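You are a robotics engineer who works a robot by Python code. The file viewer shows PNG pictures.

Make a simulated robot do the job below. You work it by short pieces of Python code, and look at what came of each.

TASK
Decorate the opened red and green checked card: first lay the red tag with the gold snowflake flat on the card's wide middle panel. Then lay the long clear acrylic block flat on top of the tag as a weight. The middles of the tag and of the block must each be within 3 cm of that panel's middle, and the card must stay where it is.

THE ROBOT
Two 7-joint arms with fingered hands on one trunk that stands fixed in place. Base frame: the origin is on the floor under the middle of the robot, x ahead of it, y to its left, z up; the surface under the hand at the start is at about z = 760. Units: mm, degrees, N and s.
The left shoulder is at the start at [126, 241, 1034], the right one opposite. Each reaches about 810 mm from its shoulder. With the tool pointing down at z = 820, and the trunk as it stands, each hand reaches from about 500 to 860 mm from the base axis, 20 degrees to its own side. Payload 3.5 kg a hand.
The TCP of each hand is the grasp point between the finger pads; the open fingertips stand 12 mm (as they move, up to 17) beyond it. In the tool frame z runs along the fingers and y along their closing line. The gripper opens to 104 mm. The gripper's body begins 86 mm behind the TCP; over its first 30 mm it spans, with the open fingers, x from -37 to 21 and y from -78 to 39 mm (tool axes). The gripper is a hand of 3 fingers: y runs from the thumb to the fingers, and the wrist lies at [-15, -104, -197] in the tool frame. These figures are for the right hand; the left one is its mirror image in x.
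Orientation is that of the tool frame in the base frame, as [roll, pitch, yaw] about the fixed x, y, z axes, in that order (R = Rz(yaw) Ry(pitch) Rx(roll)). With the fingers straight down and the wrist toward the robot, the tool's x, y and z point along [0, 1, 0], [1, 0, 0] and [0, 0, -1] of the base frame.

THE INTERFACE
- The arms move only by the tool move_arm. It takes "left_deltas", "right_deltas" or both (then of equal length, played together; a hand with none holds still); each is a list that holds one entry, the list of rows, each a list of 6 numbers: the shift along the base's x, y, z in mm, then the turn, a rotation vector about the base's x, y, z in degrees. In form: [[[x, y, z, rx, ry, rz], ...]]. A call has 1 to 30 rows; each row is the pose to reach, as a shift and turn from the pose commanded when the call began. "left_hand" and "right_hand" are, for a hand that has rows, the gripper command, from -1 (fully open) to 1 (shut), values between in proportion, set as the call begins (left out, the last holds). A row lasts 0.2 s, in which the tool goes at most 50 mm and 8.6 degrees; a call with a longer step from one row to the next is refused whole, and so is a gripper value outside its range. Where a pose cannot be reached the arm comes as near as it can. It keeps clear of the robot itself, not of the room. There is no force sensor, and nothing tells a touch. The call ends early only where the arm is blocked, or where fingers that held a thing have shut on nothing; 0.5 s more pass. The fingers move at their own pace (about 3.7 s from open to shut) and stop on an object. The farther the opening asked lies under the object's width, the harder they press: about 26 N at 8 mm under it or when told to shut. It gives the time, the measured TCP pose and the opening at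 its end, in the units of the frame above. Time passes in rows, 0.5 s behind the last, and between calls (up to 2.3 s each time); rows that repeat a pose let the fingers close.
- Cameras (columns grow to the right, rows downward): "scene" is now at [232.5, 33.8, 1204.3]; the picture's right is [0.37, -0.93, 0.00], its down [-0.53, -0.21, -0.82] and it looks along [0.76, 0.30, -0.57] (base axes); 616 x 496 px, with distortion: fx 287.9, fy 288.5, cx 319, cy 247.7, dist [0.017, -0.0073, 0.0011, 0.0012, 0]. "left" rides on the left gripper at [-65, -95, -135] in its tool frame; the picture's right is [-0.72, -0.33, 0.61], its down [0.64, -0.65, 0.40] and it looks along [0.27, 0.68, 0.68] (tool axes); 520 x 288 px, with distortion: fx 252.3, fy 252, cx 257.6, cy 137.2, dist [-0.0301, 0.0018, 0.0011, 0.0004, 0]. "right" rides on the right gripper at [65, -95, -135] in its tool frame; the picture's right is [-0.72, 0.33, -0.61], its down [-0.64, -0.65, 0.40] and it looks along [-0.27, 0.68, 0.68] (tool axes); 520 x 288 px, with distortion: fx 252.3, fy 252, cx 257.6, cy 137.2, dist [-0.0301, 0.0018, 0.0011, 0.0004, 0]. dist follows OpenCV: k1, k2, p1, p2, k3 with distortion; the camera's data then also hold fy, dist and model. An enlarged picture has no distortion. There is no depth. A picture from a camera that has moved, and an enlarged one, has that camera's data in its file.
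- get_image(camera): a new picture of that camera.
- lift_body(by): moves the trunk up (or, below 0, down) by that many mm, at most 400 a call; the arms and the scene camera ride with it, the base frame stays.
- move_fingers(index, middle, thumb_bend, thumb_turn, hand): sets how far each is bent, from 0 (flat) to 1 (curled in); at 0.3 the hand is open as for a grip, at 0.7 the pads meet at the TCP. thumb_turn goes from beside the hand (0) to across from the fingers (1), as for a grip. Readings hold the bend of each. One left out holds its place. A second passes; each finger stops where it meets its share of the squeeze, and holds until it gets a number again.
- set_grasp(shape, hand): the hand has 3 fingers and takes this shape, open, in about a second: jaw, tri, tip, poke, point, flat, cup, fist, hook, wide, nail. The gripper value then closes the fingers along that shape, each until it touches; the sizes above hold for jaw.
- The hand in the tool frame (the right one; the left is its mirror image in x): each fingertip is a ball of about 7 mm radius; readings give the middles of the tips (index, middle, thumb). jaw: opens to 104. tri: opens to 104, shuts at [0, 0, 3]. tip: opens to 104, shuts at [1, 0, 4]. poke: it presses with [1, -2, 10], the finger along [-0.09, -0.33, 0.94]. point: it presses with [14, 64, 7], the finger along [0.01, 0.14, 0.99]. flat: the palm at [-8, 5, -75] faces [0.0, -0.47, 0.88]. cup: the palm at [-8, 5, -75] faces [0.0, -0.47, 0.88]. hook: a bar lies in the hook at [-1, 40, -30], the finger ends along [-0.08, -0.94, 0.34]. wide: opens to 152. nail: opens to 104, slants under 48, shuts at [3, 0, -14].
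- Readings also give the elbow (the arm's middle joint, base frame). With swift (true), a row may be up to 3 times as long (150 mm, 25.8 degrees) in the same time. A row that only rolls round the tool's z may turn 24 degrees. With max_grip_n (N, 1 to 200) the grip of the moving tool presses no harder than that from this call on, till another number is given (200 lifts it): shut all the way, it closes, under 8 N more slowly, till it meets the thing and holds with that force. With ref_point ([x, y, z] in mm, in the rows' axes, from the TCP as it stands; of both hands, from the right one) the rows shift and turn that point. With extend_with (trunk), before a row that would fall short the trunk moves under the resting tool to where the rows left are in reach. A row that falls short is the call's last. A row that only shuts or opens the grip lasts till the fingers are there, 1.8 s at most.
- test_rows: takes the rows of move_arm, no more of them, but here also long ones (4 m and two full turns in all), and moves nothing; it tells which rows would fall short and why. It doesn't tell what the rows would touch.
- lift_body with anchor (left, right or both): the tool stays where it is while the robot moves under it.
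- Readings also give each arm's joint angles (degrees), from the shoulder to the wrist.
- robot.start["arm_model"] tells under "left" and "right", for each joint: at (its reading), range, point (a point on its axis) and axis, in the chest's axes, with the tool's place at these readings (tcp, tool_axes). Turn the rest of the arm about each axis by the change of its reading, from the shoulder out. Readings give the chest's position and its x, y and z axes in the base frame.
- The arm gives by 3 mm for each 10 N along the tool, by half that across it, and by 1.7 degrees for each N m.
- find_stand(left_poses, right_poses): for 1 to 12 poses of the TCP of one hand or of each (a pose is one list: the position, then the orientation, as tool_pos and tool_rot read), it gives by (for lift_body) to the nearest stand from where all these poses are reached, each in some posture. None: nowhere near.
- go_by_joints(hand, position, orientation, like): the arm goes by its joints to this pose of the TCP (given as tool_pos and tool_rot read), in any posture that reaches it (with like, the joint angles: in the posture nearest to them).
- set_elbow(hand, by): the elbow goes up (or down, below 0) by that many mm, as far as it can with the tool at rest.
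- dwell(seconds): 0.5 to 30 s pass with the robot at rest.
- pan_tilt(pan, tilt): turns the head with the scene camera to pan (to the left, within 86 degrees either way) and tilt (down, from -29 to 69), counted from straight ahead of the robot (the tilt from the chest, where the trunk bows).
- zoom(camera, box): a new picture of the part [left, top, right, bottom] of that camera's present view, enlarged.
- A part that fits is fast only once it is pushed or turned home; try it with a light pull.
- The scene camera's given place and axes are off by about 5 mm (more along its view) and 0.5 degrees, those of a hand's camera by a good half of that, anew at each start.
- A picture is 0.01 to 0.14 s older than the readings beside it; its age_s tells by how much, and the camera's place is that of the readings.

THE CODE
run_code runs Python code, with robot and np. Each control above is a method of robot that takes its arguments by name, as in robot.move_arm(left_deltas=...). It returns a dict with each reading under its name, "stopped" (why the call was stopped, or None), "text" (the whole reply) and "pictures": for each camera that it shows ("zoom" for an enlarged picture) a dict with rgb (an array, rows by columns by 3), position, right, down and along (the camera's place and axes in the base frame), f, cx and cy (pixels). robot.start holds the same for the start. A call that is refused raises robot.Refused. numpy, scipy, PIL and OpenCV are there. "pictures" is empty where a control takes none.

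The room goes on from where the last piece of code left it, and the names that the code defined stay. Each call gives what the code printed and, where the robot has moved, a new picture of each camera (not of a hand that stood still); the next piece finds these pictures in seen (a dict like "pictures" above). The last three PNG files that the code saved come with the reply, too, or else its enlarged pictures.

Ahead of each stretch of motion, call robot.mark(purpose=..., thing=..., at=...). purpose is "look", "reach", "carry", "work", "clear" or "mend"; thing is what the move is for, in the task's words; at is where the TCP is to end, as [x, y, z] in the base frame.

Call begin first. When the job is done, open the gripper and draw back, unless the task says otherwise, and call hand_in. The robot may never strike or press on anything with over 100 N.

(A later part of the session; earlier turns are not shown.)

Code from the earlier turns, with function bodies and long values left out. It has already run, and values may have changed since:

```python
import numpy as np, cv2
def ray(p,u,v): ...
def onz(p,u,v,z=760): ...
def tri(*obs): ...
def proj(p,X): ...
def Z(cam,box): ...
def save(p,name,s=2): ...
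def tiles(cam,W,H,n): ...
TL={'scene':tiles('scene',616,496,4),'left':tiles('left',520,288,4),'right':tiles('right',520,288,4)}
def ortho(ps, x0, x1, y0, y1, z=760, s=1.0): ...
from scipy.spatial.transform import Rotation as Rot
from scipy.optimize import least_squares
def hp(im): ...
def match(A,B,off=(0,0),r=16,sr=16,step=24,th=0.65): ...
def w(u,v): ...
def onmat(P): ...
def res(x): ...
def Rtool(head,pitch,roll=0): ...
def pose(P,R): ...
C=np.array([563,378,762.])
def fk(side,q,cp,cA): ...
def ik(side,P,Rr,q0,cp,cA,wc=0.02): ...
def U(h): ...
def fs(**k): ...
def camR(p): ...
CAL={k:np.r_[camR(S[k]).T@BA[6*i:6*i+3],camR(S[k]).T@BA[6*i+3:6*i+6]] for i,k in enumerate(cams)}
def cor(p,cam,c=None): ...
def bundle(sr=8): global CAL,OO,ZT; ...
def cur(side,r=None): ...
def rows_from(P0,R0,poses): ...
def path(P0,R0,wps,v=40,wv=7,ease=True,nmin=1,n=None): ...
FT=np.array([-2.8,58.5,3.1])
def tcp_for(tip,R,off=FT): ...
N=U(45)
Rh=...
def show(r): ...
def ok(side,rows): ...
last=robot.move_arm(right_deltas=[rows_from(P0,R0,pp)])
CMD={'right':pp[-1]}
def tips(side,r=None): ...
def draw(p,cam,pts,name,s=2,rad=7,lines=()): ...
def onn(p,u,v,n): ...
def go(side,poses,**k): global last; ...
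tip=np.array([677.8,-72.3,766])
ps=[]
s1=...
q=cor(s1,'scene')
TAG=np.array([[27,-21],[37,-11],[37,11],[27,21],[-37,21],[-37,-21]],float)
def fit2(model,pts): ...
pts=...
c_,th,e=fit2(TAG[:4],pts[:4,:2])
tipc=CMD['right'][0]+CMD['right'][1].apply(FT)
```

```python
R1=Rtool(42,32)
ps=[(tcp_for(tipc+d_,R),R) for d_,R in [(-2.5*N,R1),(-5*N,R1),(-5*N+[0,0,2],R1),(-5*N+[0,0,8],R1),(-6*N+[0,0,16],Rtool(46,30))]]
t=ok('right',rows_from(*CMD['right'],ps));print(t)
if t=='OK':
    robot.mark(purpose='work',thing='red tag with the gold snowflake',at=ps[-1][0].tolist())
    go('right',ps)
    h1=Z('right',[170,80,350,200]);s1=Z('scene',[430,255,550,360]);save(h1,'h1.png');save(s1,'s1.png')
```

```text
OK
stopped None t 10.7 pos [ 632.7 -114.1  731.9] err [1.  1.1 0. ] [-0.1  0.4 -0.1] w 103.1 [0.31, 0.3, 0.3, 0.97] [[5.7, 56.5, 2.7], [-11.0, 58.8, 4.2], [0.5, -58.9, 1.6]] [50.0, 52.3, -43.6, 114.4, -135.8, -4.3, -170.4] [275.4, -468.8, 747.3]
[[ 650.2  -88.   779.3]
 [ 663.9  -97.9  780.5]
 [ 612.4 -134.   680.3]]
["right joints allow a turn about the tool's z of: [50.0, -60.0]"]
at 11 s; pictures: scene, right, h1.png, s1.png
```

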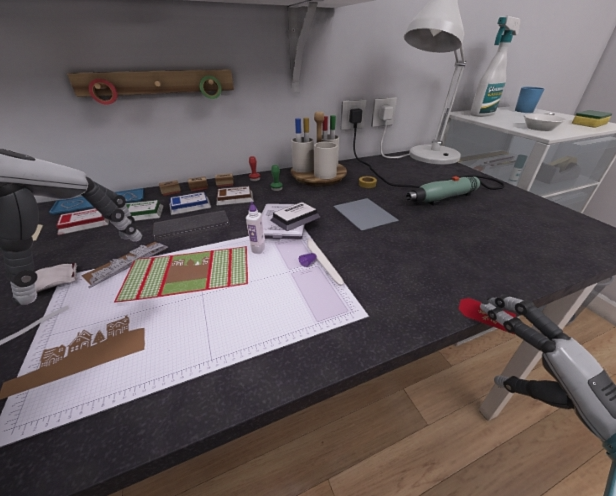

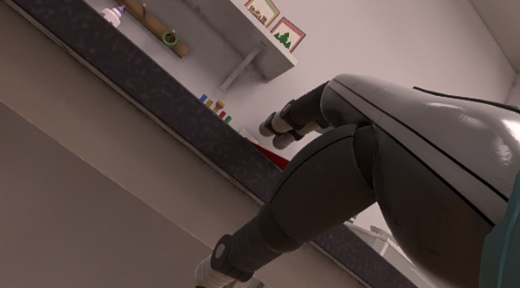

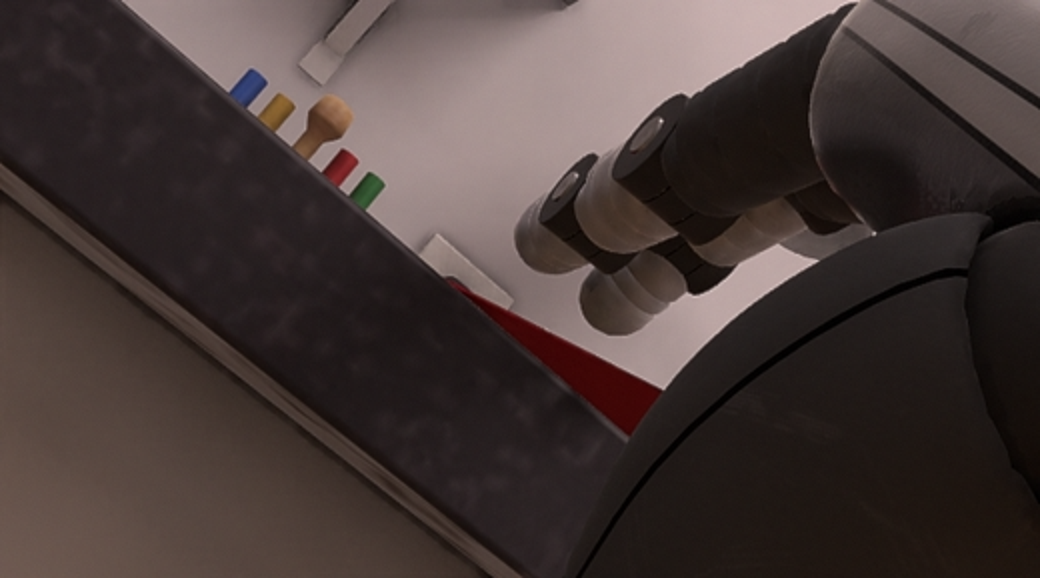

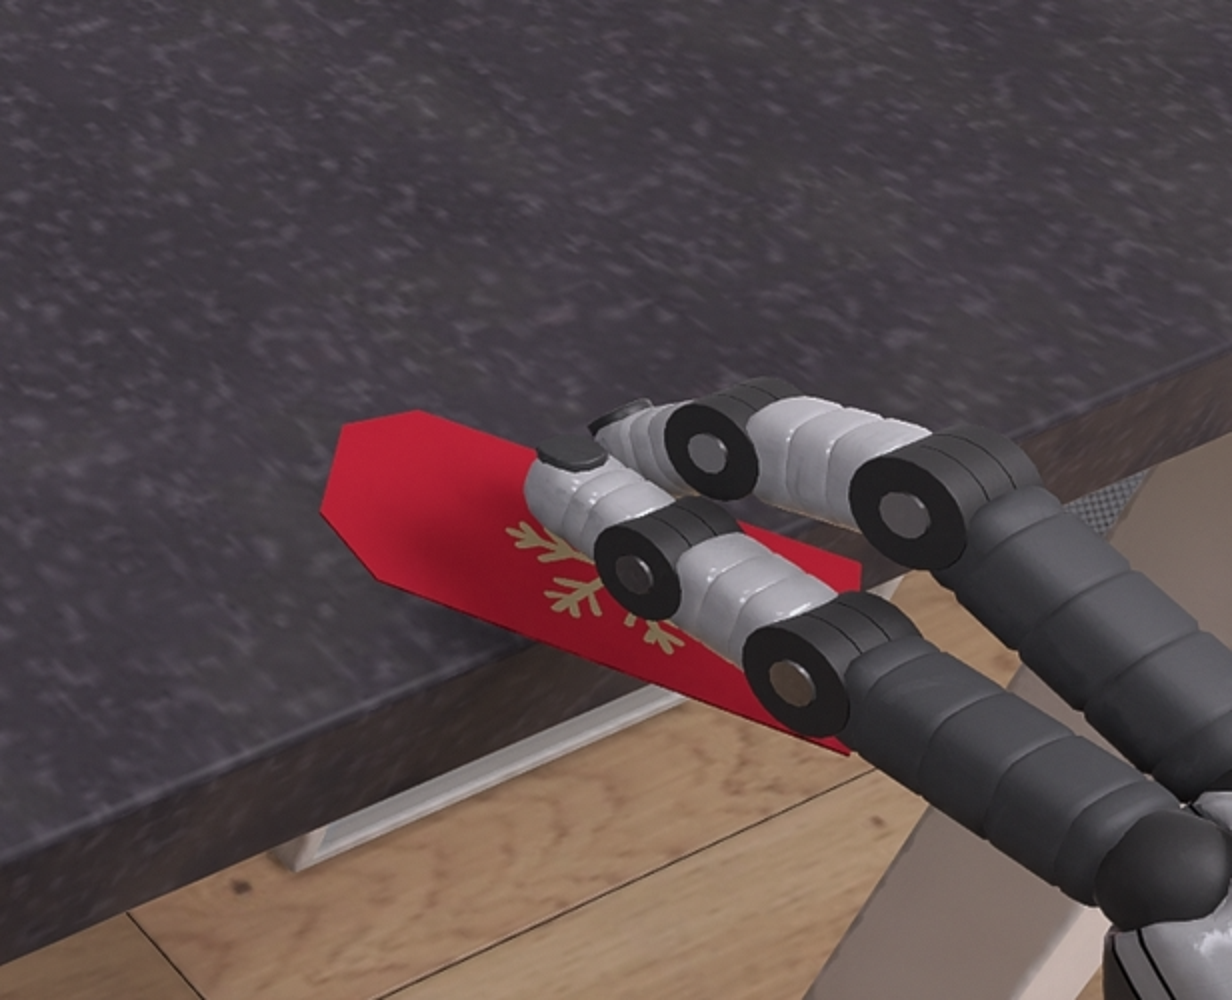

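```python
q=cor(s1,'scene')
pts=np.array([onz(q,u/2-.5,v/2-.5,761.7) for u,v in [(417,410),(343,425),(320,512),(377,580),(851,756),(861,565)]]);print(pts,pts@N)
c_,th,e=fit2(TAG,pts[:,:2]);print(c_,th,e,c_@N[:2])
G=np.r_[c_,761.0]-25*U(th)+6*U(th+90);print('G',G,G@N)
for hh in (76,82,88):
    Rp=Rtool(hh,2);Pp=G-Rp.apply([0,-.5,3.5])
    pp=path(*CMD['right'],[(Pp,Rp)],wv=6)
    on=path(Pp,Rp,[(Pp+[0,0,30],Rp),(np.array([635,-70,860.]),Rtool(72,35)),(np.array([590,120,870.]),Rtool(68,45)),(C+[-3,-7,60],Rtool(68,45))])
    print(hh,len(pp),len(on),robot.test_rows(right_deltas=[rows_from(*CMD['right'],pp+on[1::2])])['text'][:200])
```

```text
[[ 683.3  -71.   761.7]
 [ 675.   -59.6  761.7]
 [ 653.   -56.2  761.7]
 [ 641.3  -64.5  761.7]
 [ 631.5 -128.3  761.7]
 [ 673.2 -134.8  761.7]] [433.  435.1 422.  407.8 355.9 380.7]
[658.1 -94.6] 81.07783346842893 [[-0.2 -0.2]
 [-0.2 -0.2]
 [-0.  -0.1]
 [ 0.3 -0.2]
 [ 0.2  0.3]
 [-0.   0.3]] 398.4734433337077
G [ 648.3 -118.4  761. ] 374.73469674236856
76 7 20 every row is in reach
right fingertips at the last pose, as now bent (base frame): [[571.0, 414.0, 860.0], [588.0, 409.0, 861.0], [546.0, 334.0, 779.0]]
82 8 21 every row is in reach
right fingertips at the last pose, as now bent (base frame): [[572.0, 393.0, 867.0], [589.0, 388.0, 867.0], [547.0, 314.0, 786.0]]
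88 9 22 every row is in reach
right fingertips at the last pose, as now bent (base frame): [[571.0, 414.0, 860.0], [588.0, 409.0, 861.0], [546.0, 334.0, 779.0]]
at 11 s; pictures: scene
```

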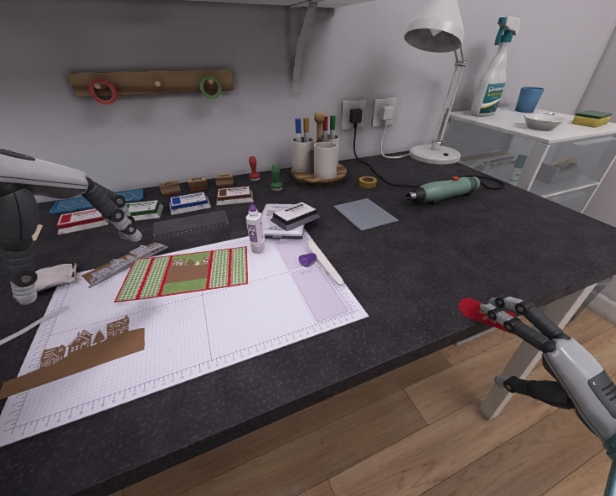

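```python
G=np.r_[c_,762.0]-26*U(th)+7*U(th+90);Rp=Rtool(84,1);Pp=G-Rp.apply([0,-.5,3.5])
pp=path(*CMD['right'],[(Pp,Rp)],wv=5);t=ok('right',rows_from(*CMD['right'],pp));print(t,len(pp),G@N)
if t=='OK':
    robot.mark(purpose='reach',thing='red tag with the gold snowflake',at=Pp.tolist())
    go('right',pp,right_hand=0.5)
    h1=Z('right',[150,100,330,240]);s1=Z('scene',[430,255,550,360]);draw(h1,'right',tips('right'),'h1.png');draw(s1,'scene',tips('right'),'s1.png')
```

```text
OK 10 373.33759525228913
stopped None t 13.2 pos [ 646.9 -120.9  762.8] err [0.1 1.8 0.2] [-0.2 -0.2 -0.2] w 25.7 [0.6, 0.6, 0.61, 1.0] [[6.1, 19.5, 4.2], [-10.7, 19.8, 4.6], [0.2, -21.2, 3.0]] [85.4, 35.7, -86.6, 56.6, -148.9, -84.1, -128.0] [400.2, -392.7, 788.1]
[[ 641.3 -115.7  782.2]
 [ 658.  -117.1  782.5]
 [ 647.1 -118.3  741.5]]
["right joints allow a turn about the tool's z of: [270.0, -40.0]"]
at 13 s; pictures: scene, right, h1.png, s1.png
```

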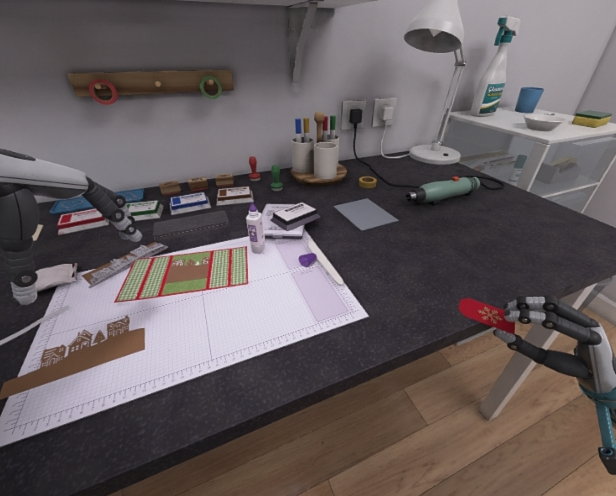

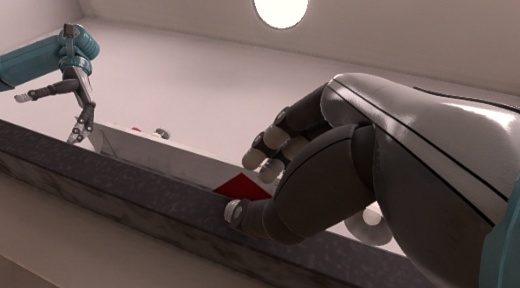

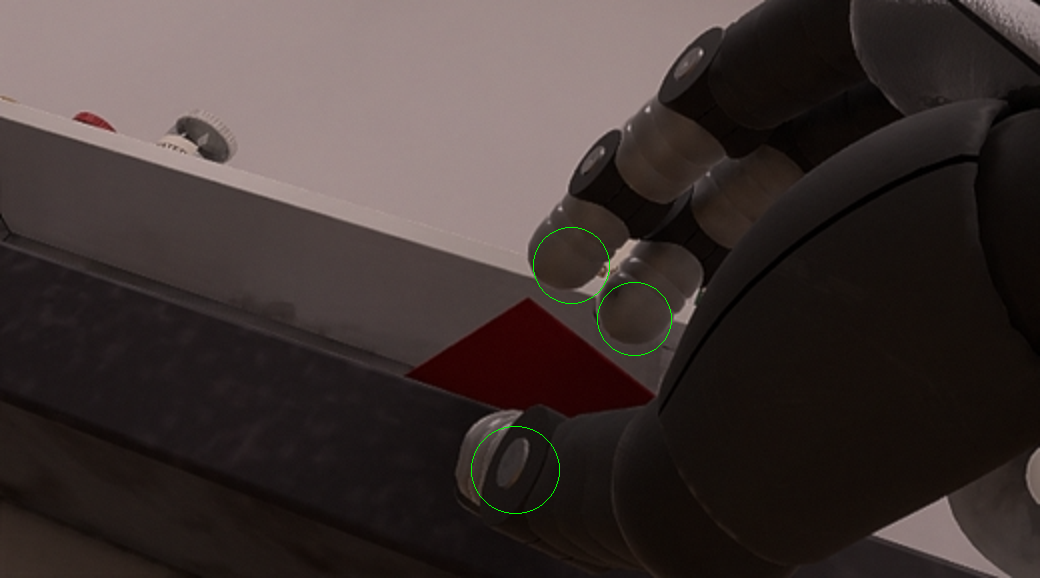

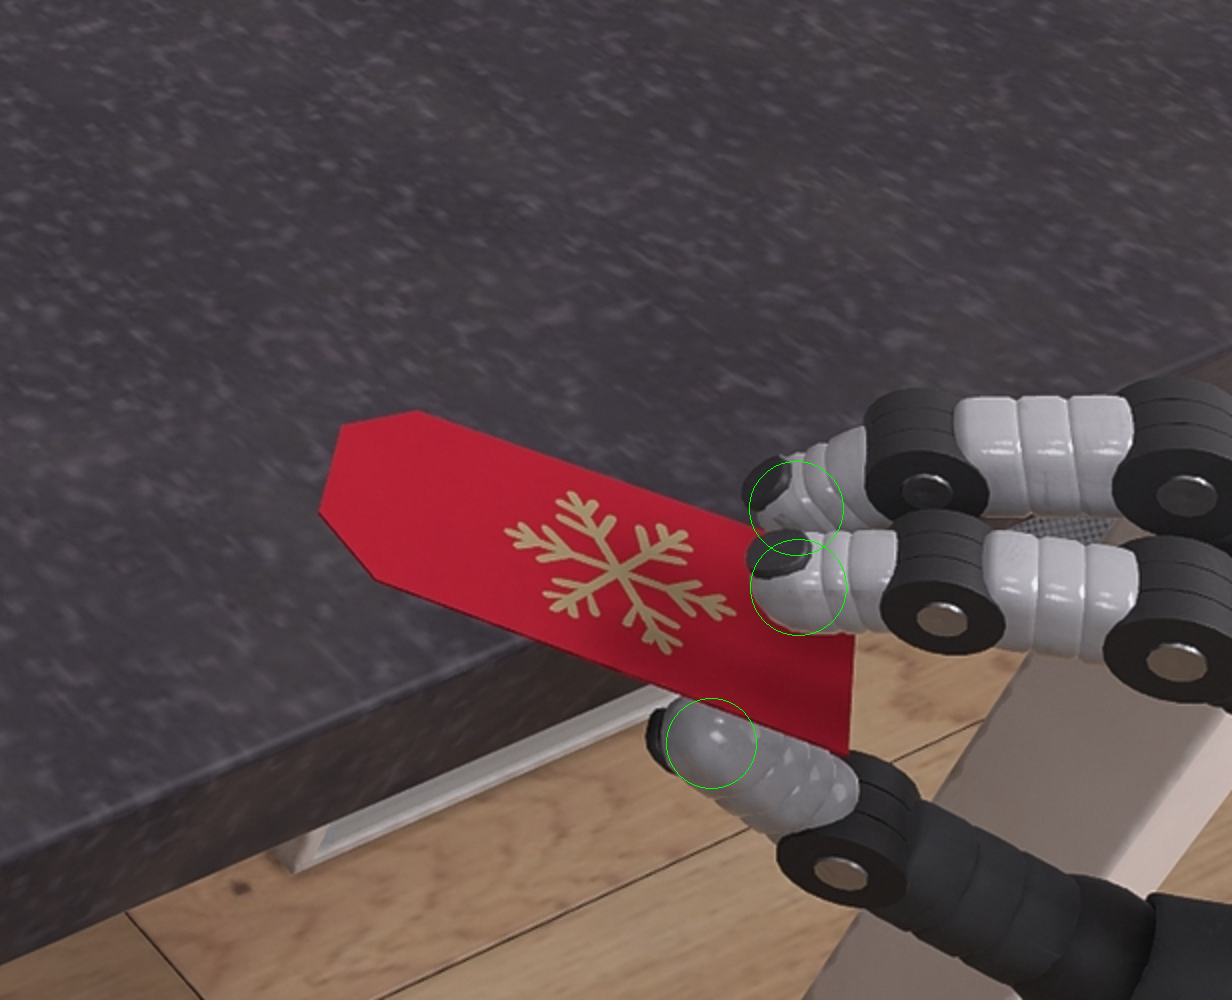

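```python
X,e=tri((cor(s1,'scene'),849/2-.5,754/2-.5),(cor(h1,'right'),528/2-.5,297/2-.5));print(X,e)
if abs(X[2]-761.5)<2.5:
    go('right',[CMD['right']],right_hand=1,max_grip_n=10)
    h1=Z('right',[150,100,330,240]);s1=Z('scene',[430,255,550,360]);save(h1,'h1.png');save(s1,'s1.png')
```

```text
[ 630.6 -127.2  762.2] [0.7, 0.7]
stopped None t 14.8 pos [ 647.  -120.8  762.7] err [0.2 1.9 0.1] [-0.2 -0.1 -0.2] w 0.1 [0.7, 0.7, 0.71, 1.0] [[6.0, 2.6, 3.2], [-10.8, 5.9, 4.7], [-0.2, -7.0, 3.2]] [85.4, 35.8, -86.5, 56.8, -148.9, -84.0, -128.0] [403.8, -394.8, 788.8]
[[ 641.4 -116.9  765.2]
 [ 658.2 -117.2  768.5]
 [ 647.5 -117.8  755.6]]
["right joints allow a turn about the tool's z of: [270.0, -40.0]"]
at 15 s; pictures: scene, right, h1.png, s1.png
```

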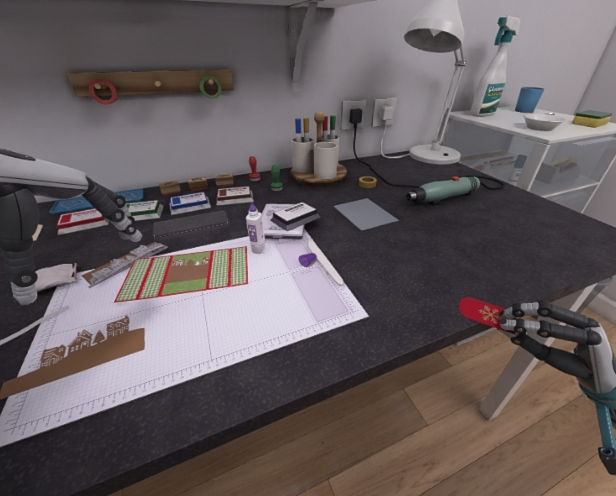

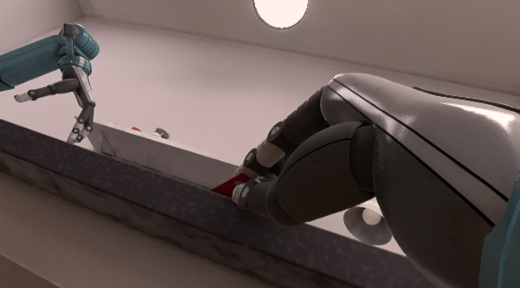

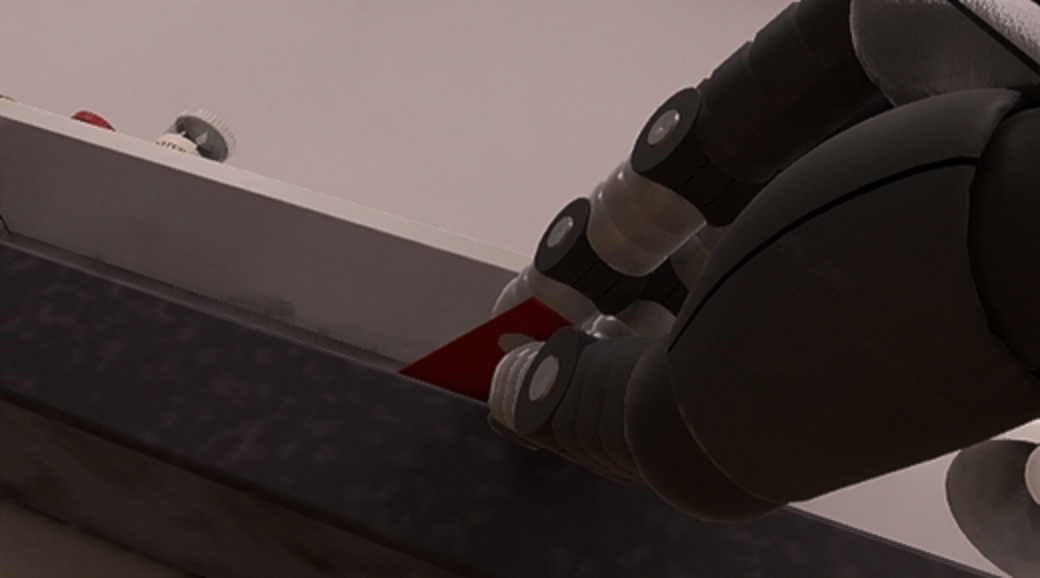

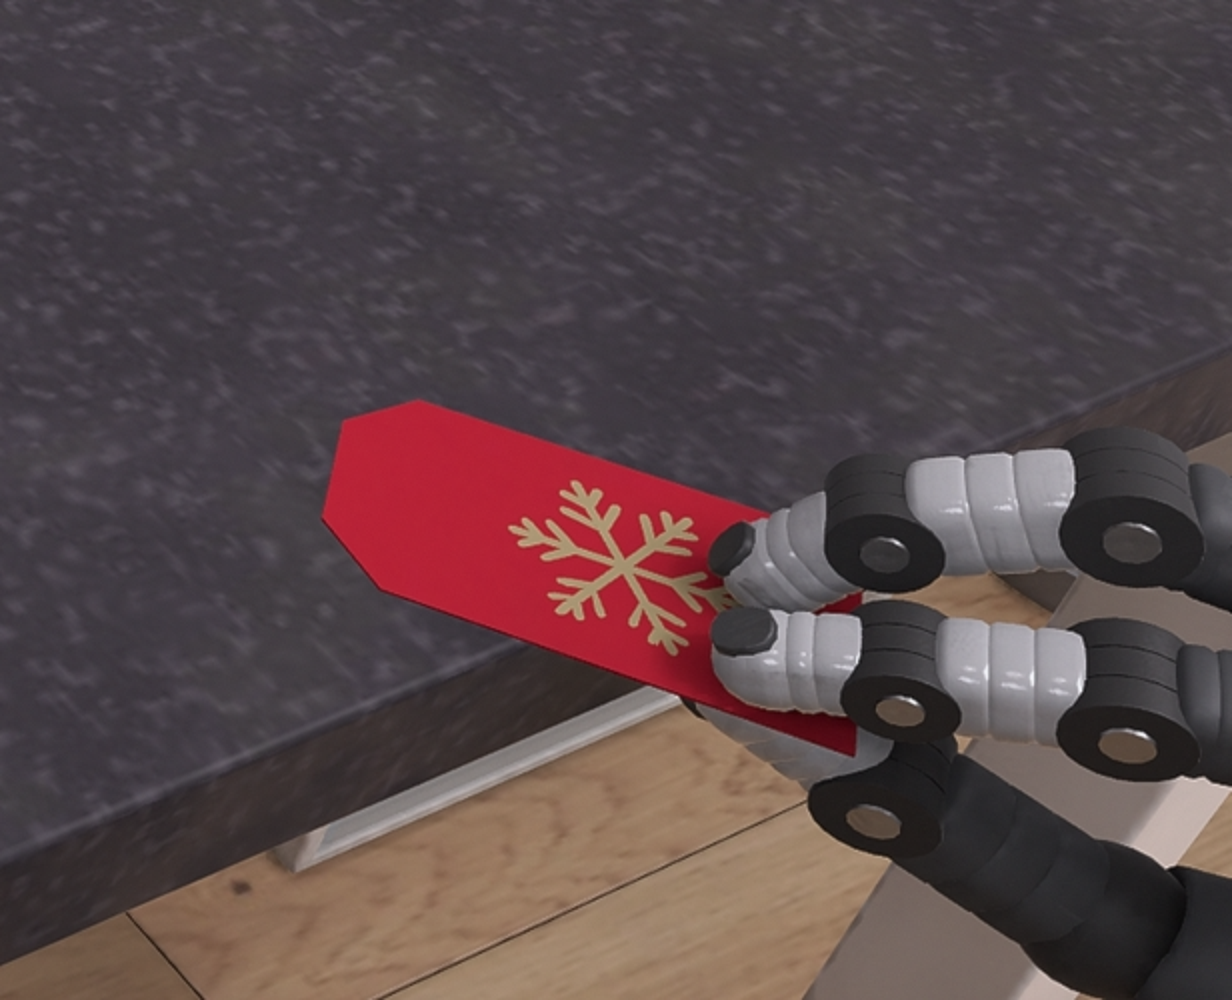

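```python
robot.mark(purpose='carry',thing='red tag with the gold snowflake',at=[560,371,808])
go('right',[(Pp+d_,Rp) for d_ in (np.array([0,0,5.]),[0,0,13]+1*N,[0,0,22]+5*N,[0,0,32]+12*N)])
h1=Z('right',[150,100,330,240]);s1=Z('scene',[430,240,550,345]);save(h1,'h1.png');save(s1,'s1.png')
```

```text
stopped None t 16.1 pos [ 658.5 -115.4  794.5] err [ 3.2 -1.2 -0.1] [-0.2 -0.1 -0.3] w 0.1 [0.71, 0.71, 0.7, 1.0] [[6.9, 3.2, 3.7], [-10.7, 6.4, 2.7], [-0.2, -7.0, 3.2]] [88.5, 36.5, -85.6, 59.6, -148.4, -80.1, -126.0] [407.9, -397.6, 801.4]
[[ 652.  -110.9  797.6]
 [ 669.4 -113.8  800.9]
 [ 659.  -112.4  787.4]]
["right joints allow a turn about the tool's z of: [260.0, -40.0]"]
at 16 s; pictures: scene, right, h1.png, s1.png
```

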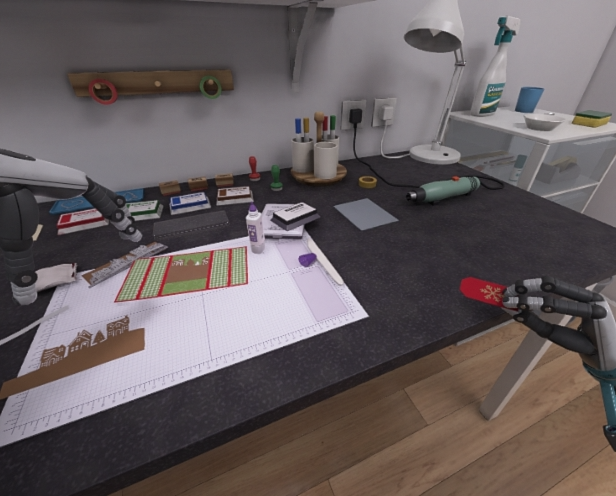

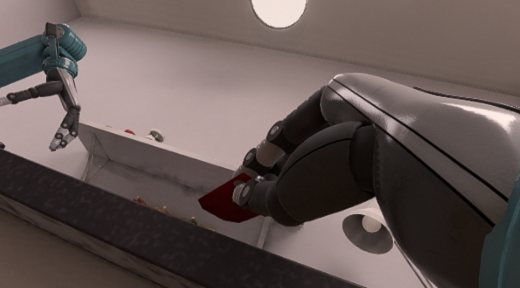

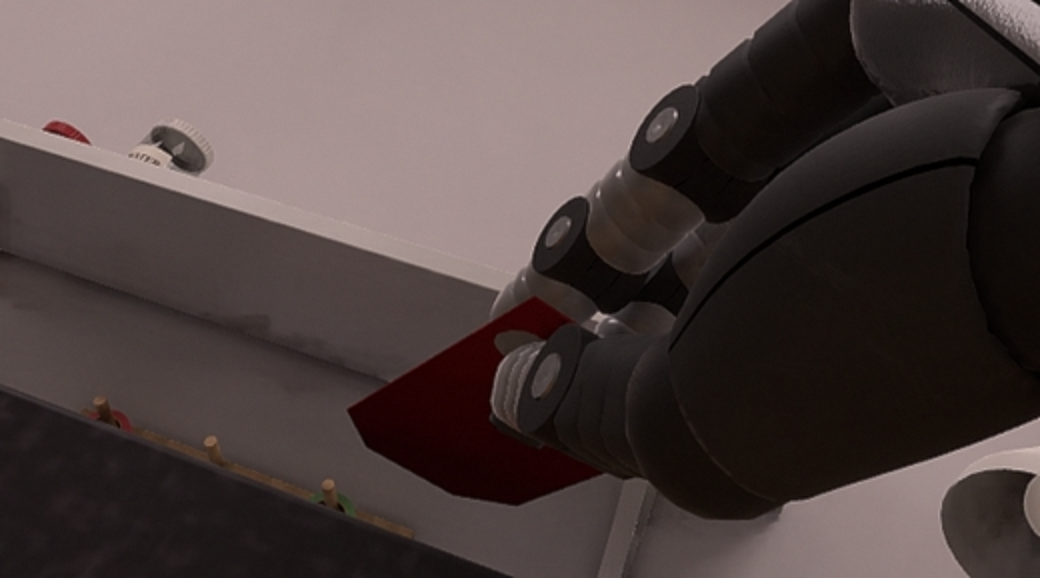

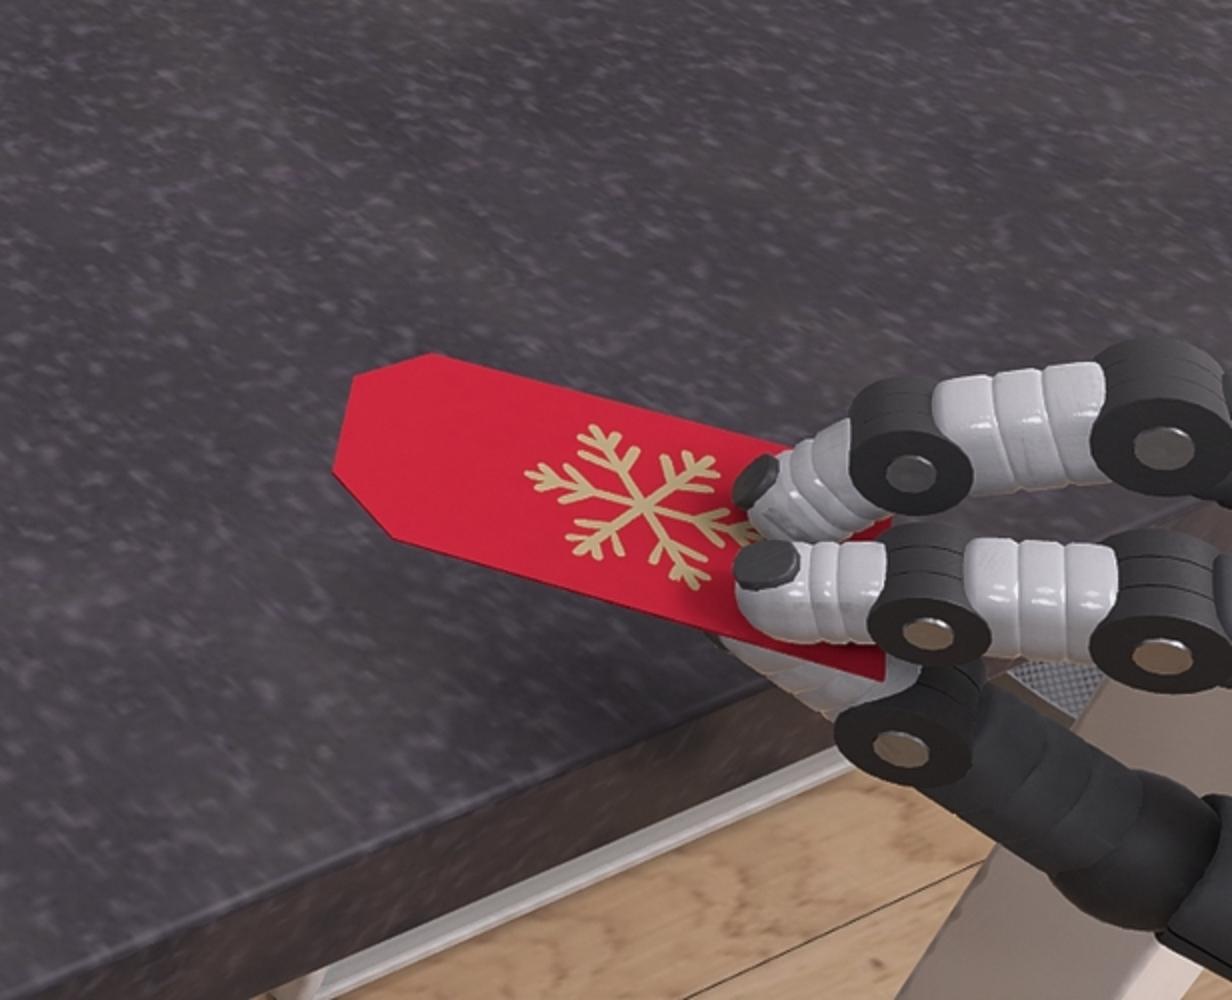

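```python
qs,qh=cor(s1,'scene'),cor(h1,'right');P,R=cur('right')
TAG3=np.c_[TAG,np.zeros(6)]
def fit_tag(obs,x0):
    def r(x):
        W=Rot.from_rotvec(x[3:]).apply(TAG3)+x[:3]
        return np.concatenate([proj(p,W[i])-np.array(uv) for p,i,uv in obs])
    f=least_squares(r,x0);return Rot.from_rotvec(f.x[3:]).apply(TAG3)+f.x[:3],f
hf=lambda u,v:(u/2-.5,v/2-.5)
obs=[(qs,i,hf(*uv)) for i,uv in enumerate([(433,352),(355,377),(332,471),(394,539),(884,680)])]+[(qh,i,hf(*uv)) for i,uv in enumerate([(517,505),(455,494),(365,444),(347,410),(534,297)])]
W,f=fit_tag(obs,np.r_[668,-88,795,0,0,1.4]);print(W,f.fun)
TAGT=R.inv().apply(W-P);TAGC=R.inv().apply(f.x[:3]-P);print(TAGT,TAGC)
sc=Z('scene',[105,185,275,322]);lc=Z('left',[190,75,400,230])
save(sc,'s1.png');save(lc,'h1.png')
o1=ortho([cor(sc,'scene')],440,790,240,590,765,2);o2=ortho([cor(p,'left') for p in TL['left']],440,790,240,590,765,2);o3=ortho([cor(p,'scene') for p in TL['scene']],440,790,240,590,765,2)
save(np.concatenate([o1,o3,o2],1),'t.png',1)
```

```text
[[ 692.9  -64.1  794.7]
 [ 684.3  -53.   792.9]
 [ 662.6  -50.3  790.2]
 [ 651.5  -59.   789.5]
 [ 643.2 -122.4  793.4]
 [ 684.6 -127.5  798.6]] [-0.7  1.8 -0.2  1.2 -0.3  1.7 -1.4  0.4 -1.7 -0.2  0.3 -2.   0.3 -1.4
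  3.2  0.5  3.1 -0.3  0.8 -0.3]
[[-28.5   1.3  54.7]
 [-18.8  -0.3  64.9]
 [  3.   -3.   65.2]
 [ 13.1  -3.8  55.4]
 [ 14.4  -1.3  -8.6]
 [-27.3   3.8  -9.2]] [-7.2 -0.2 28.1]
at 16 s; pictures: s1.png, h1.png
```

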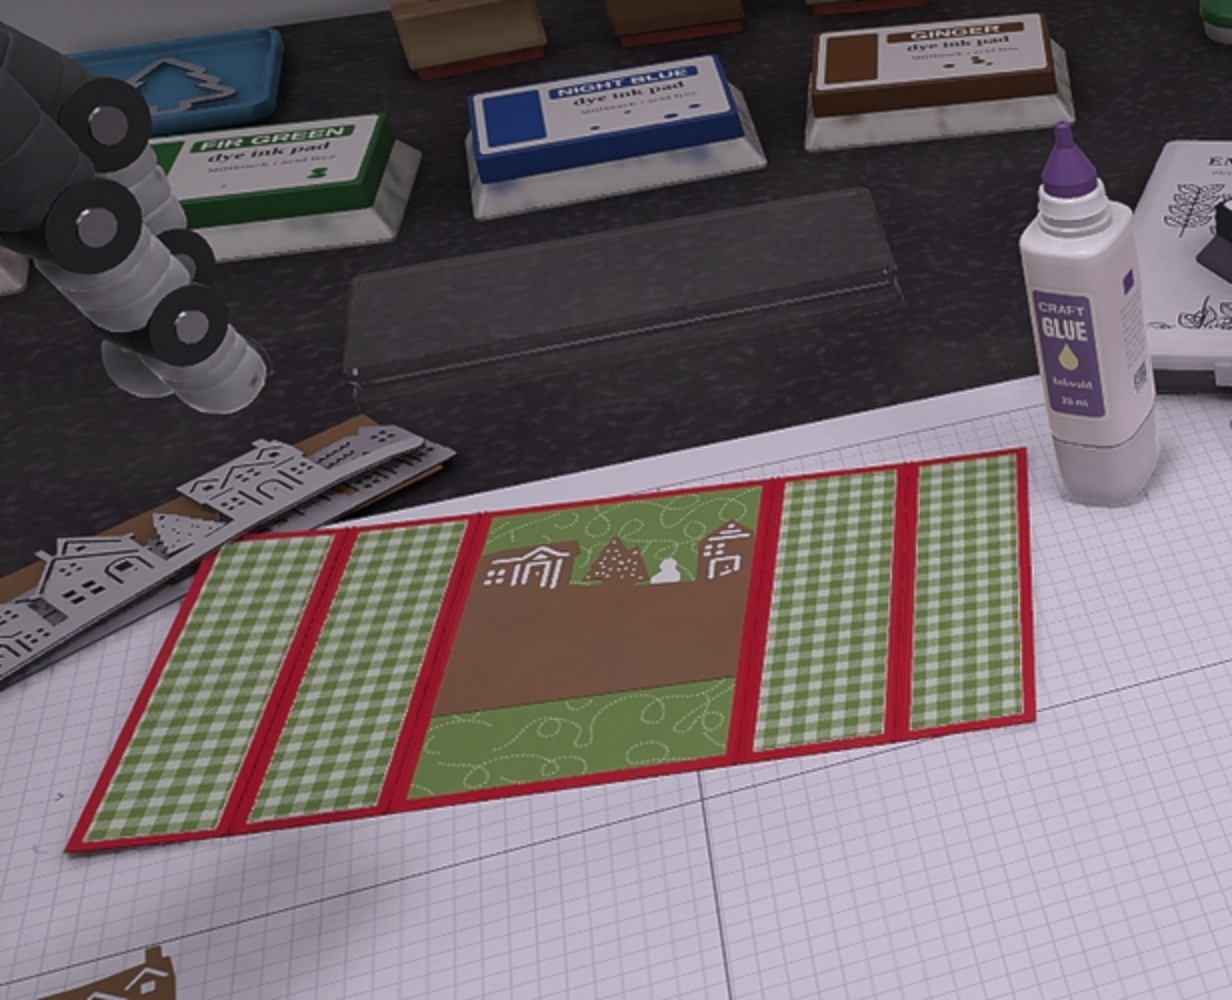

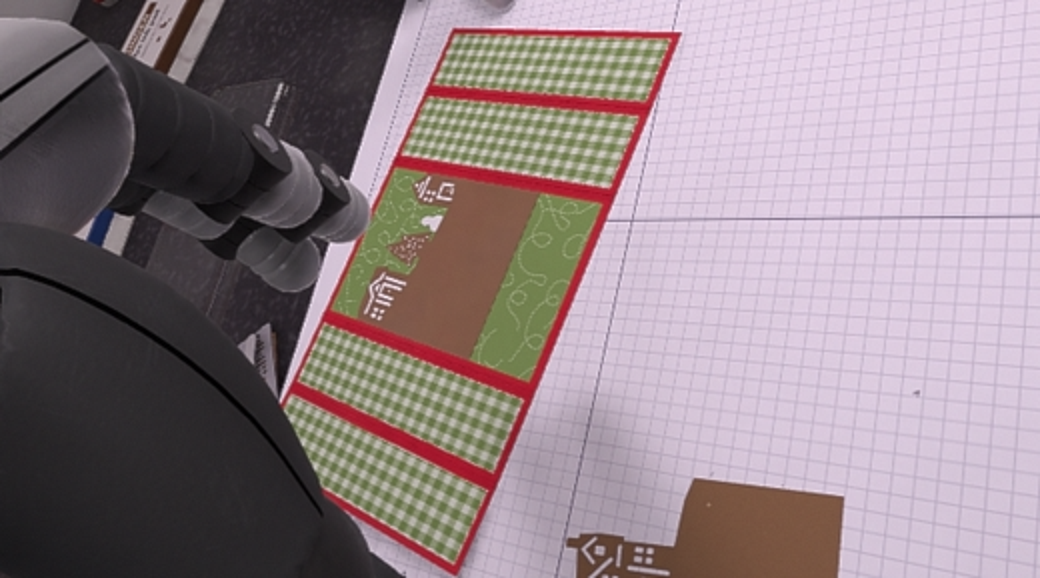

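```python
qs,ql=cor(sc,'scene'),cor(lc,'left')
K=[]
for s_,l_ in [((1026,448),(453,28)),((1036,721),(682,33)),((64,854),(456,574)),((775,479),(397,160)),((741,764),(611,195)),((390,813),(531,391)),((479,514),(322,317))]:
    X,e=tri((qs,*hf(*s_)),(ql,*hf(*l_)));K.append(X);print(X,e,onz(qs,*hf(*s_),765),onz(ql,*hf(*l_),765))
K=np.array(K);print(K[3:].mean(0),(K[0]+K[2])/2,np.degrees(np.arctan2(*(K[3]-K[4])[1::-1])))
print('block')
for z in (771,775):
    B=np.array([onz(qs,*hf(*uv),z) for uv in [(897,276),(347,383),(352,272),(866,185)]]);print(B,B.mean(0),np.linalg.norm(B[0]-B[1]),np.linalg.norm(B[1]-B[2]),np.degrees(np.arctan2(*(B[0]-B[1])[1::-1])))
print([onz(qs,*hf(*uv),761) for uv in [(902,303),(357,412)]])
print('glue',onz(qs,*hf(1110,480),764))
print('blue pad front',onz(qs,*hf(476,220),761),onz(qs,*hf(766,165),761),'die',onz(qs,*hf(455,455),763),onz(qs,*hf(362,414),763))
```

```text
[666.  328.1 766.2] [0.6, 0.6] [666.5 328.7 765. ] [668.5 328.3 765. ]
[576.1 266.4 765.5] [0.3, 0.3] [576.1 266.6 765. ] [576.9 266.3 765. ]
[464.1 429.6 767.2] [0.9, 0.9] [464.3 431.9 765. ] [466.2 430.9 765. ]
[628.  379.8 766.5] [0.1, 0.1] [629.5 381.4 765. ] [629.8 380.3 765. ]
[541.3 320.  764.4] [1.0, 1.0] [539.6 318.9 765. ] [542.2 320.1 765. ]
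[500.4 379.3 764.7] [1.0, 1.0] [499.  378.4 765. ] [501.5 379.4 765. ]
[588.9 441.3 765.4] [0.6, 0.6] [588.4 441.2 765. ] [590.  441.8 765. ]
[564.7 380.1 765.3] [565.1 378.8 766.7] 34.60124164551988
block
[[720.4 408.1 771. ]
 [615.2 511.8 771. ]
 [660.7 558.2 771. ]
 [764.  451.6 771. ]] [690.1 482.4 771. ] 147.72478558518688 65.02550701089831 -44.57739928634027
[[715.1 403.3 775. ]
 [611.2 505.7 775. ]
 [656.1 551.6 775. ]
 [758.1 446.4 775. ]] [685.1 476.8 775. ] 145.87270528334778 64.21025816707765 -44.57739928634026
[array([721.2, 408.9, 761. ]), array([615.5, 512.7, 761. ])]
glue [663.6 301.  764. ]
blue pad front [711.8 564.6 761. ] [777.7 504.3 761. ] die [608.  469.4 763. ] [613.3 507.7 763. ]
at 16 s; pictures: none, as the robot has not moved
```

View /workdir/runs/start0/t.png

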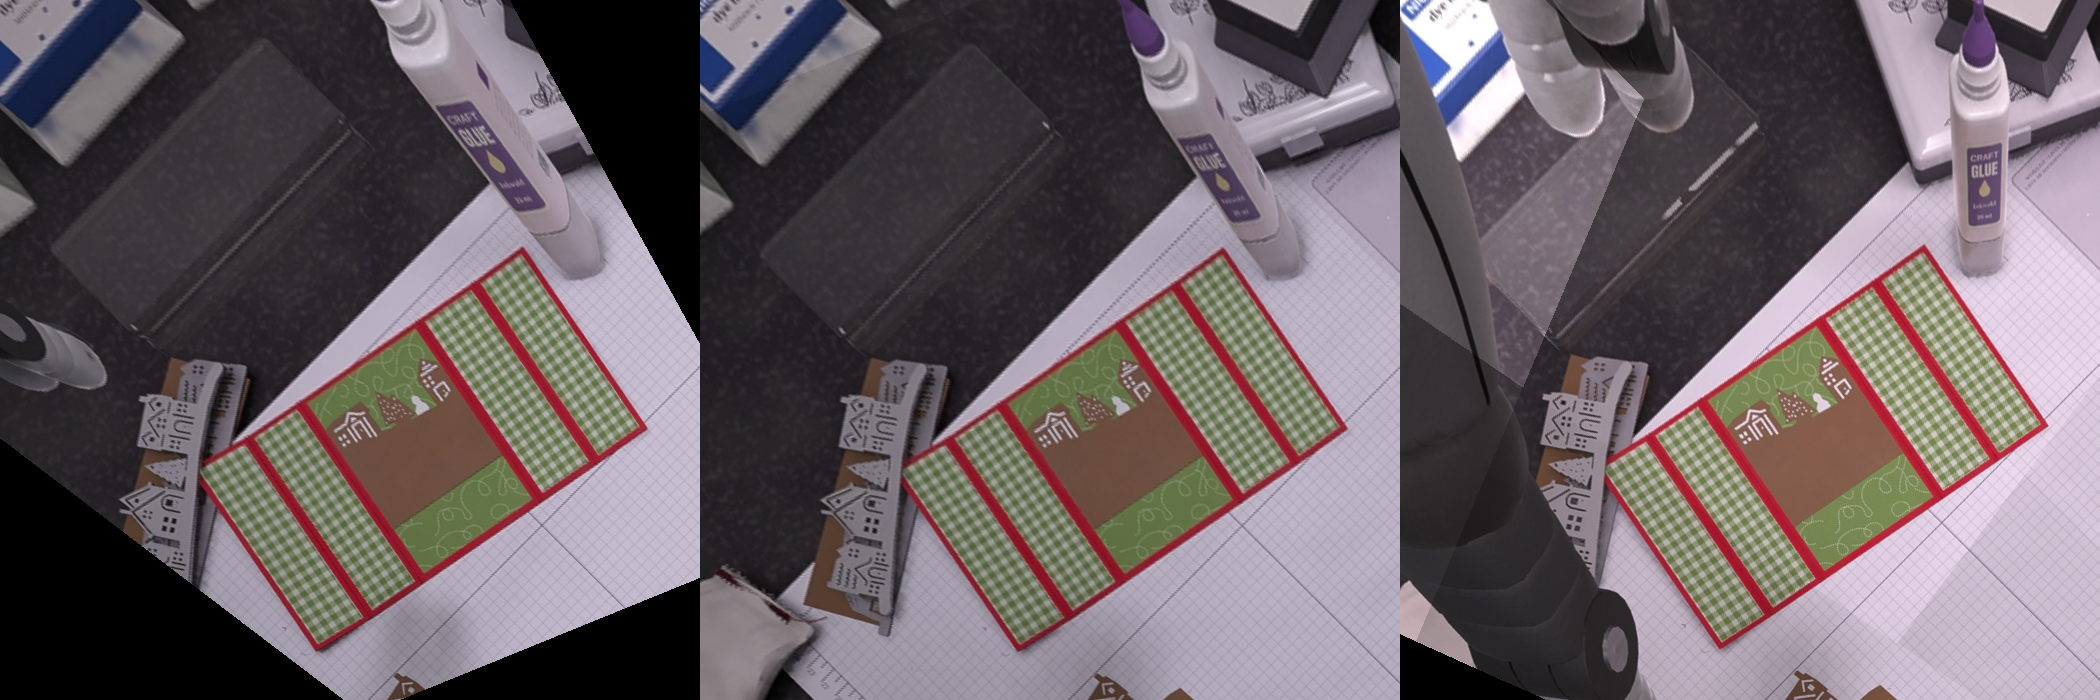

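```python
C=np.array([565,380,765.5]);BC=np.array([690,482,766.])
FE=(TAGT[1]+TAGT[2])/2
def release(h,p0,p1,fe,n=7,roll=6,w1=36,a1=22):
    out=[];R0_=Rtool(h,p0,roll);P0_=fe-R0_.apply(FE);M0=P0_+R0_.apply([0,0,-9])
    d=M0-fe;lat=(d@U(h+90))*U(h+90);L=np.linalg.norm(d-lat);a0=np.degrees(np.arcsin(d[2]/L))
    for i in range(1,n+1):
        t=i/n;a=np.radians(a0+(a1-a0)*t);R=Rtool(h,p0+(p1-p0)*t,roll*(1-t))
        Mx=fe+lat-L*np.cos(a)*U(h)+[0,0,L*np.sin(a)];out.append((Mx-R.apply([0,-w1/2*t,-9]),R))
    return (P0_,R0_),out
CMD['right']=(cur('right')[0],CMD['right'][1]);CMD['left']=cur('left')
for h in (64,68,72):
    fe=C+39*U(h)+[0,0,1];pl,rel=release(h,42,56,fe)
    wd=[(rel[-1][0]-15*U(h),Rtool(h,59)),(rel[-1][0]-35*U(h)+[0,0,5],Rtool(h,62))]
    on=path(*CMD['right'],[(np.array([650,-75,855.]),Rtool(78,24)),(np.array([595,110,880.]),Rtool(h+2,42,3)),(pl[0]+[0,0,22],pl[1])])
    print(h,pl[0],rel[-1][0],len(on),robot.test_rows(right_deltas=[rows_from(*CMD['right'],on+[pl]+rel[2::2]+wd)])['text'][:300])
for P,R in on: print(P,[(round((P+R.apply(x))@N-390),round((P+R.apply(x))[2]-761)) for x in ([-15,-104,-197],[65,-95,-135],FE)])
RB=Rtool(45.4,90);lp=path(*CMD['left'],[(np.array([560,440,900.]),Rtool(22,90)),(np.array([688,480,865.]),RB)])
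print(len(lp),robot.test_rows(left_deltas=[rows_from(*CMD['left'],lp+[(BC+[0,0,7],RB),(BC+[0,0,50],RB),(C+[0,0,50],Rtool(35,90)),(C+[0,0,12],Rtool(35,90)),(C+[0,0,130],Rtool(35,90))])])['text'])
```

```text
64 [554.7 376.4 811.8] [553.8 374.6 796.9] 18 right hand would fall short: row 16, 17, 18, 19, 22 (row 16: joint 5 at its end (1 is at the shoulder); short by 17.0 mm and 0.0 degrees; another posture of the arm reaches the last pose; with extend_with the robot looks for a place from which the rows are in reach)
right fingertips at the last pose
68 [555.  375.7 811.8] [554.2 373.9 796.9] 18 right hand would fall short: row 19, 22 (row 19: joint 2, 5 at its end (1 is at the shoulder); short by 12.0 mm and 1.0 degrees; another posture of the arm reaches the last pose; with extend_with the robot looks for a place from which the rows are in reach)
right fingertips at the last pose, as now 
72 [555.3 375.  811.8] [554.7 373.1 796.9] 18 right hand would fall short: row 22 (row 22: joint 2 at its end (1 is at the shoulder); short by 4.0 mm and 3.0 degrees; another posture of the arm reaches the last pose; with extend_with the robot looks for a place from which the rows are in reach)
right fingertips at the last pose, as now bent (ba
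[ 658.2 -113.4  807.2] [(-158, -39), (-158, -36), (51, 38)]
[ 657.1 -107.9  821.3] [(-163, -6), (-161, -9), (54, 47)]
[655.2 -98.7 835.7] [(-166, 28), (-161, 19), (59, 56)]
[652.4 -85.8 848.3] [(-164, 60), (-158, 46), (65, 63)]
[648.8 -70.1 857.1] [(-160, 86), (-153, 68), (72, 67)]
[640.9 -44.1 864.3] [(-150, 111), (-142, 89), (83, 69)]
[628.9  -7.4 870.8] [(-134, 136), (-126, 109), (99, 71)]
[615.   35.7 876. ] [(-114, 156), (-105, 126), (117, 73)]
[602.1  80.1 879.2] [(-92, 170), (-83, 138), (138, 74)]
[592.9 120.4 879.9] [(-71, 173), (-61, 142), (159, 74)]
[585.4 158.6 878.4] [(-50, 172), (-39, 141), (181, 72)]
[578.4 196.  875.1] [(-30, 169), (-18, 139), (202, 69)]
[572.3 232.  870.2] [(-10, 165), (3, 134), (223, 64)]
[567.  266.3 863.9] [(10, 158), (24, 129), (244, 57)]
[562.8 298.2 856.7] [(29, 151), (43, 122), (264, 50)]
[559.4 327.3 848.9] [(47, 143), (62, 114), (282, 42)]
[557.  353.1 841.1] [(63, 135), (78, 106), (298, 35)]
[555.3 375.  833.8] [(77, 127), (92, 98), (313, 28)]
8 every row is in reach
left fingertips at the last pose, as now bent (base frame): [[615.0, 409.0, 892.0], [606.0, 424.0, 891.0], [516.0, 347.0, 893.0]]
at 16 s; pictures: scene
```

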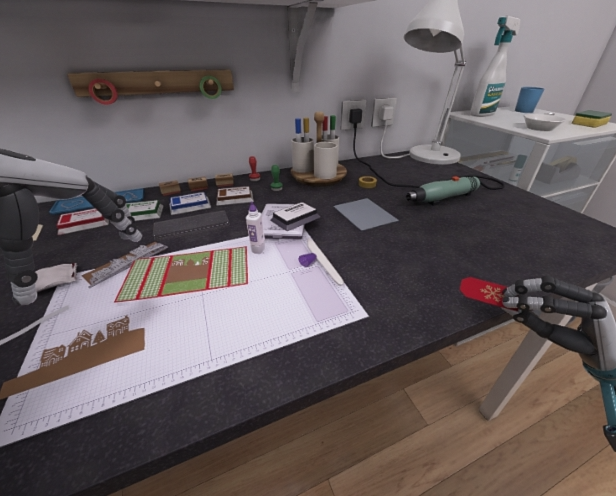

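```python
best=None
for h,p1,s in [(72,52,37),(72,51,35),(74,51,35),(72,50,33)]:
    fe=C+s*U(h)+[0,0,1];pl,rel=release(h,42,p1,fe)
    wd=[(rel[-1][0]-15*U(h),Rtool(h,56)),(rel[-1][0]-35*U(h)+[0,0,5],Rtool(h,62))]
    on=path(*CMD['right'],[(np.array([650,-75,855.]),Rtool(78,24)),(np.array([595,110,875.]),Rtool(h+2,42,3)),(pl[0]+[0,0,16]-4*U(h),pl[1])],v=34,wv=6)
    t=ok('right',rows_from(*CMD['right'],on+[pl]+rel[2::2]+wd));print(h,p1,s,len(on),t)
    if t=='OK': best=1;break
if best:
    lp=path(*CMD['left'],[(np.array([560,440,900.]),Rtool(22,90)),(np.array([690,482,870.]),RB)],n=len(on)-5);lp+= [lp[-1]]*5
    robot.mark(purpose='carry',thing='red tag with the gold snowflake',at=pl[0].tolist())
    go('right',on,left_deltas=[rows_from(*CMD['left'],lp)],left_hand=-0.7);CMD['left']=lp[-1];print(cur('left')[0],last['left_width'])
    sc=Z('scene',[105,185,275,322]);h1=Z('right',[100,70,400,270]);save(sc,'s1.png');save(h1,'h1.png')
```

```text
72 52 37 18 OK
stopped None t 20.1 pos [550.9 371.4 826.6] err [-2.6  2.1 -1.2] [-0.3  0.4  0.1] w 0.1 [0.71, 0.71, 0.7, 1.0] [[6.9, 3.2, 3.7], [-10.7, 6.4, 2.7], [-0.2, -7.0, 3.2]] [101.1, -19.8, -80.9, 69.0, -162.3, 22.4, -121.9] [443.1, -110.2, 854.2]
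[[546.3 378.5 827. ]
 [563.4 373.2 828.6]
 [549.6 369.3 819.3]]
["left joints allow a turn about the tool's z of: [90.0, -50.0]", "right joints allow a turn about the tool's z of: [0.0, -30.0]"]
[689.4 484.5 868.9] 88.8
at 20 s; pictures: scene, right, left, s1.png, h1.png
```

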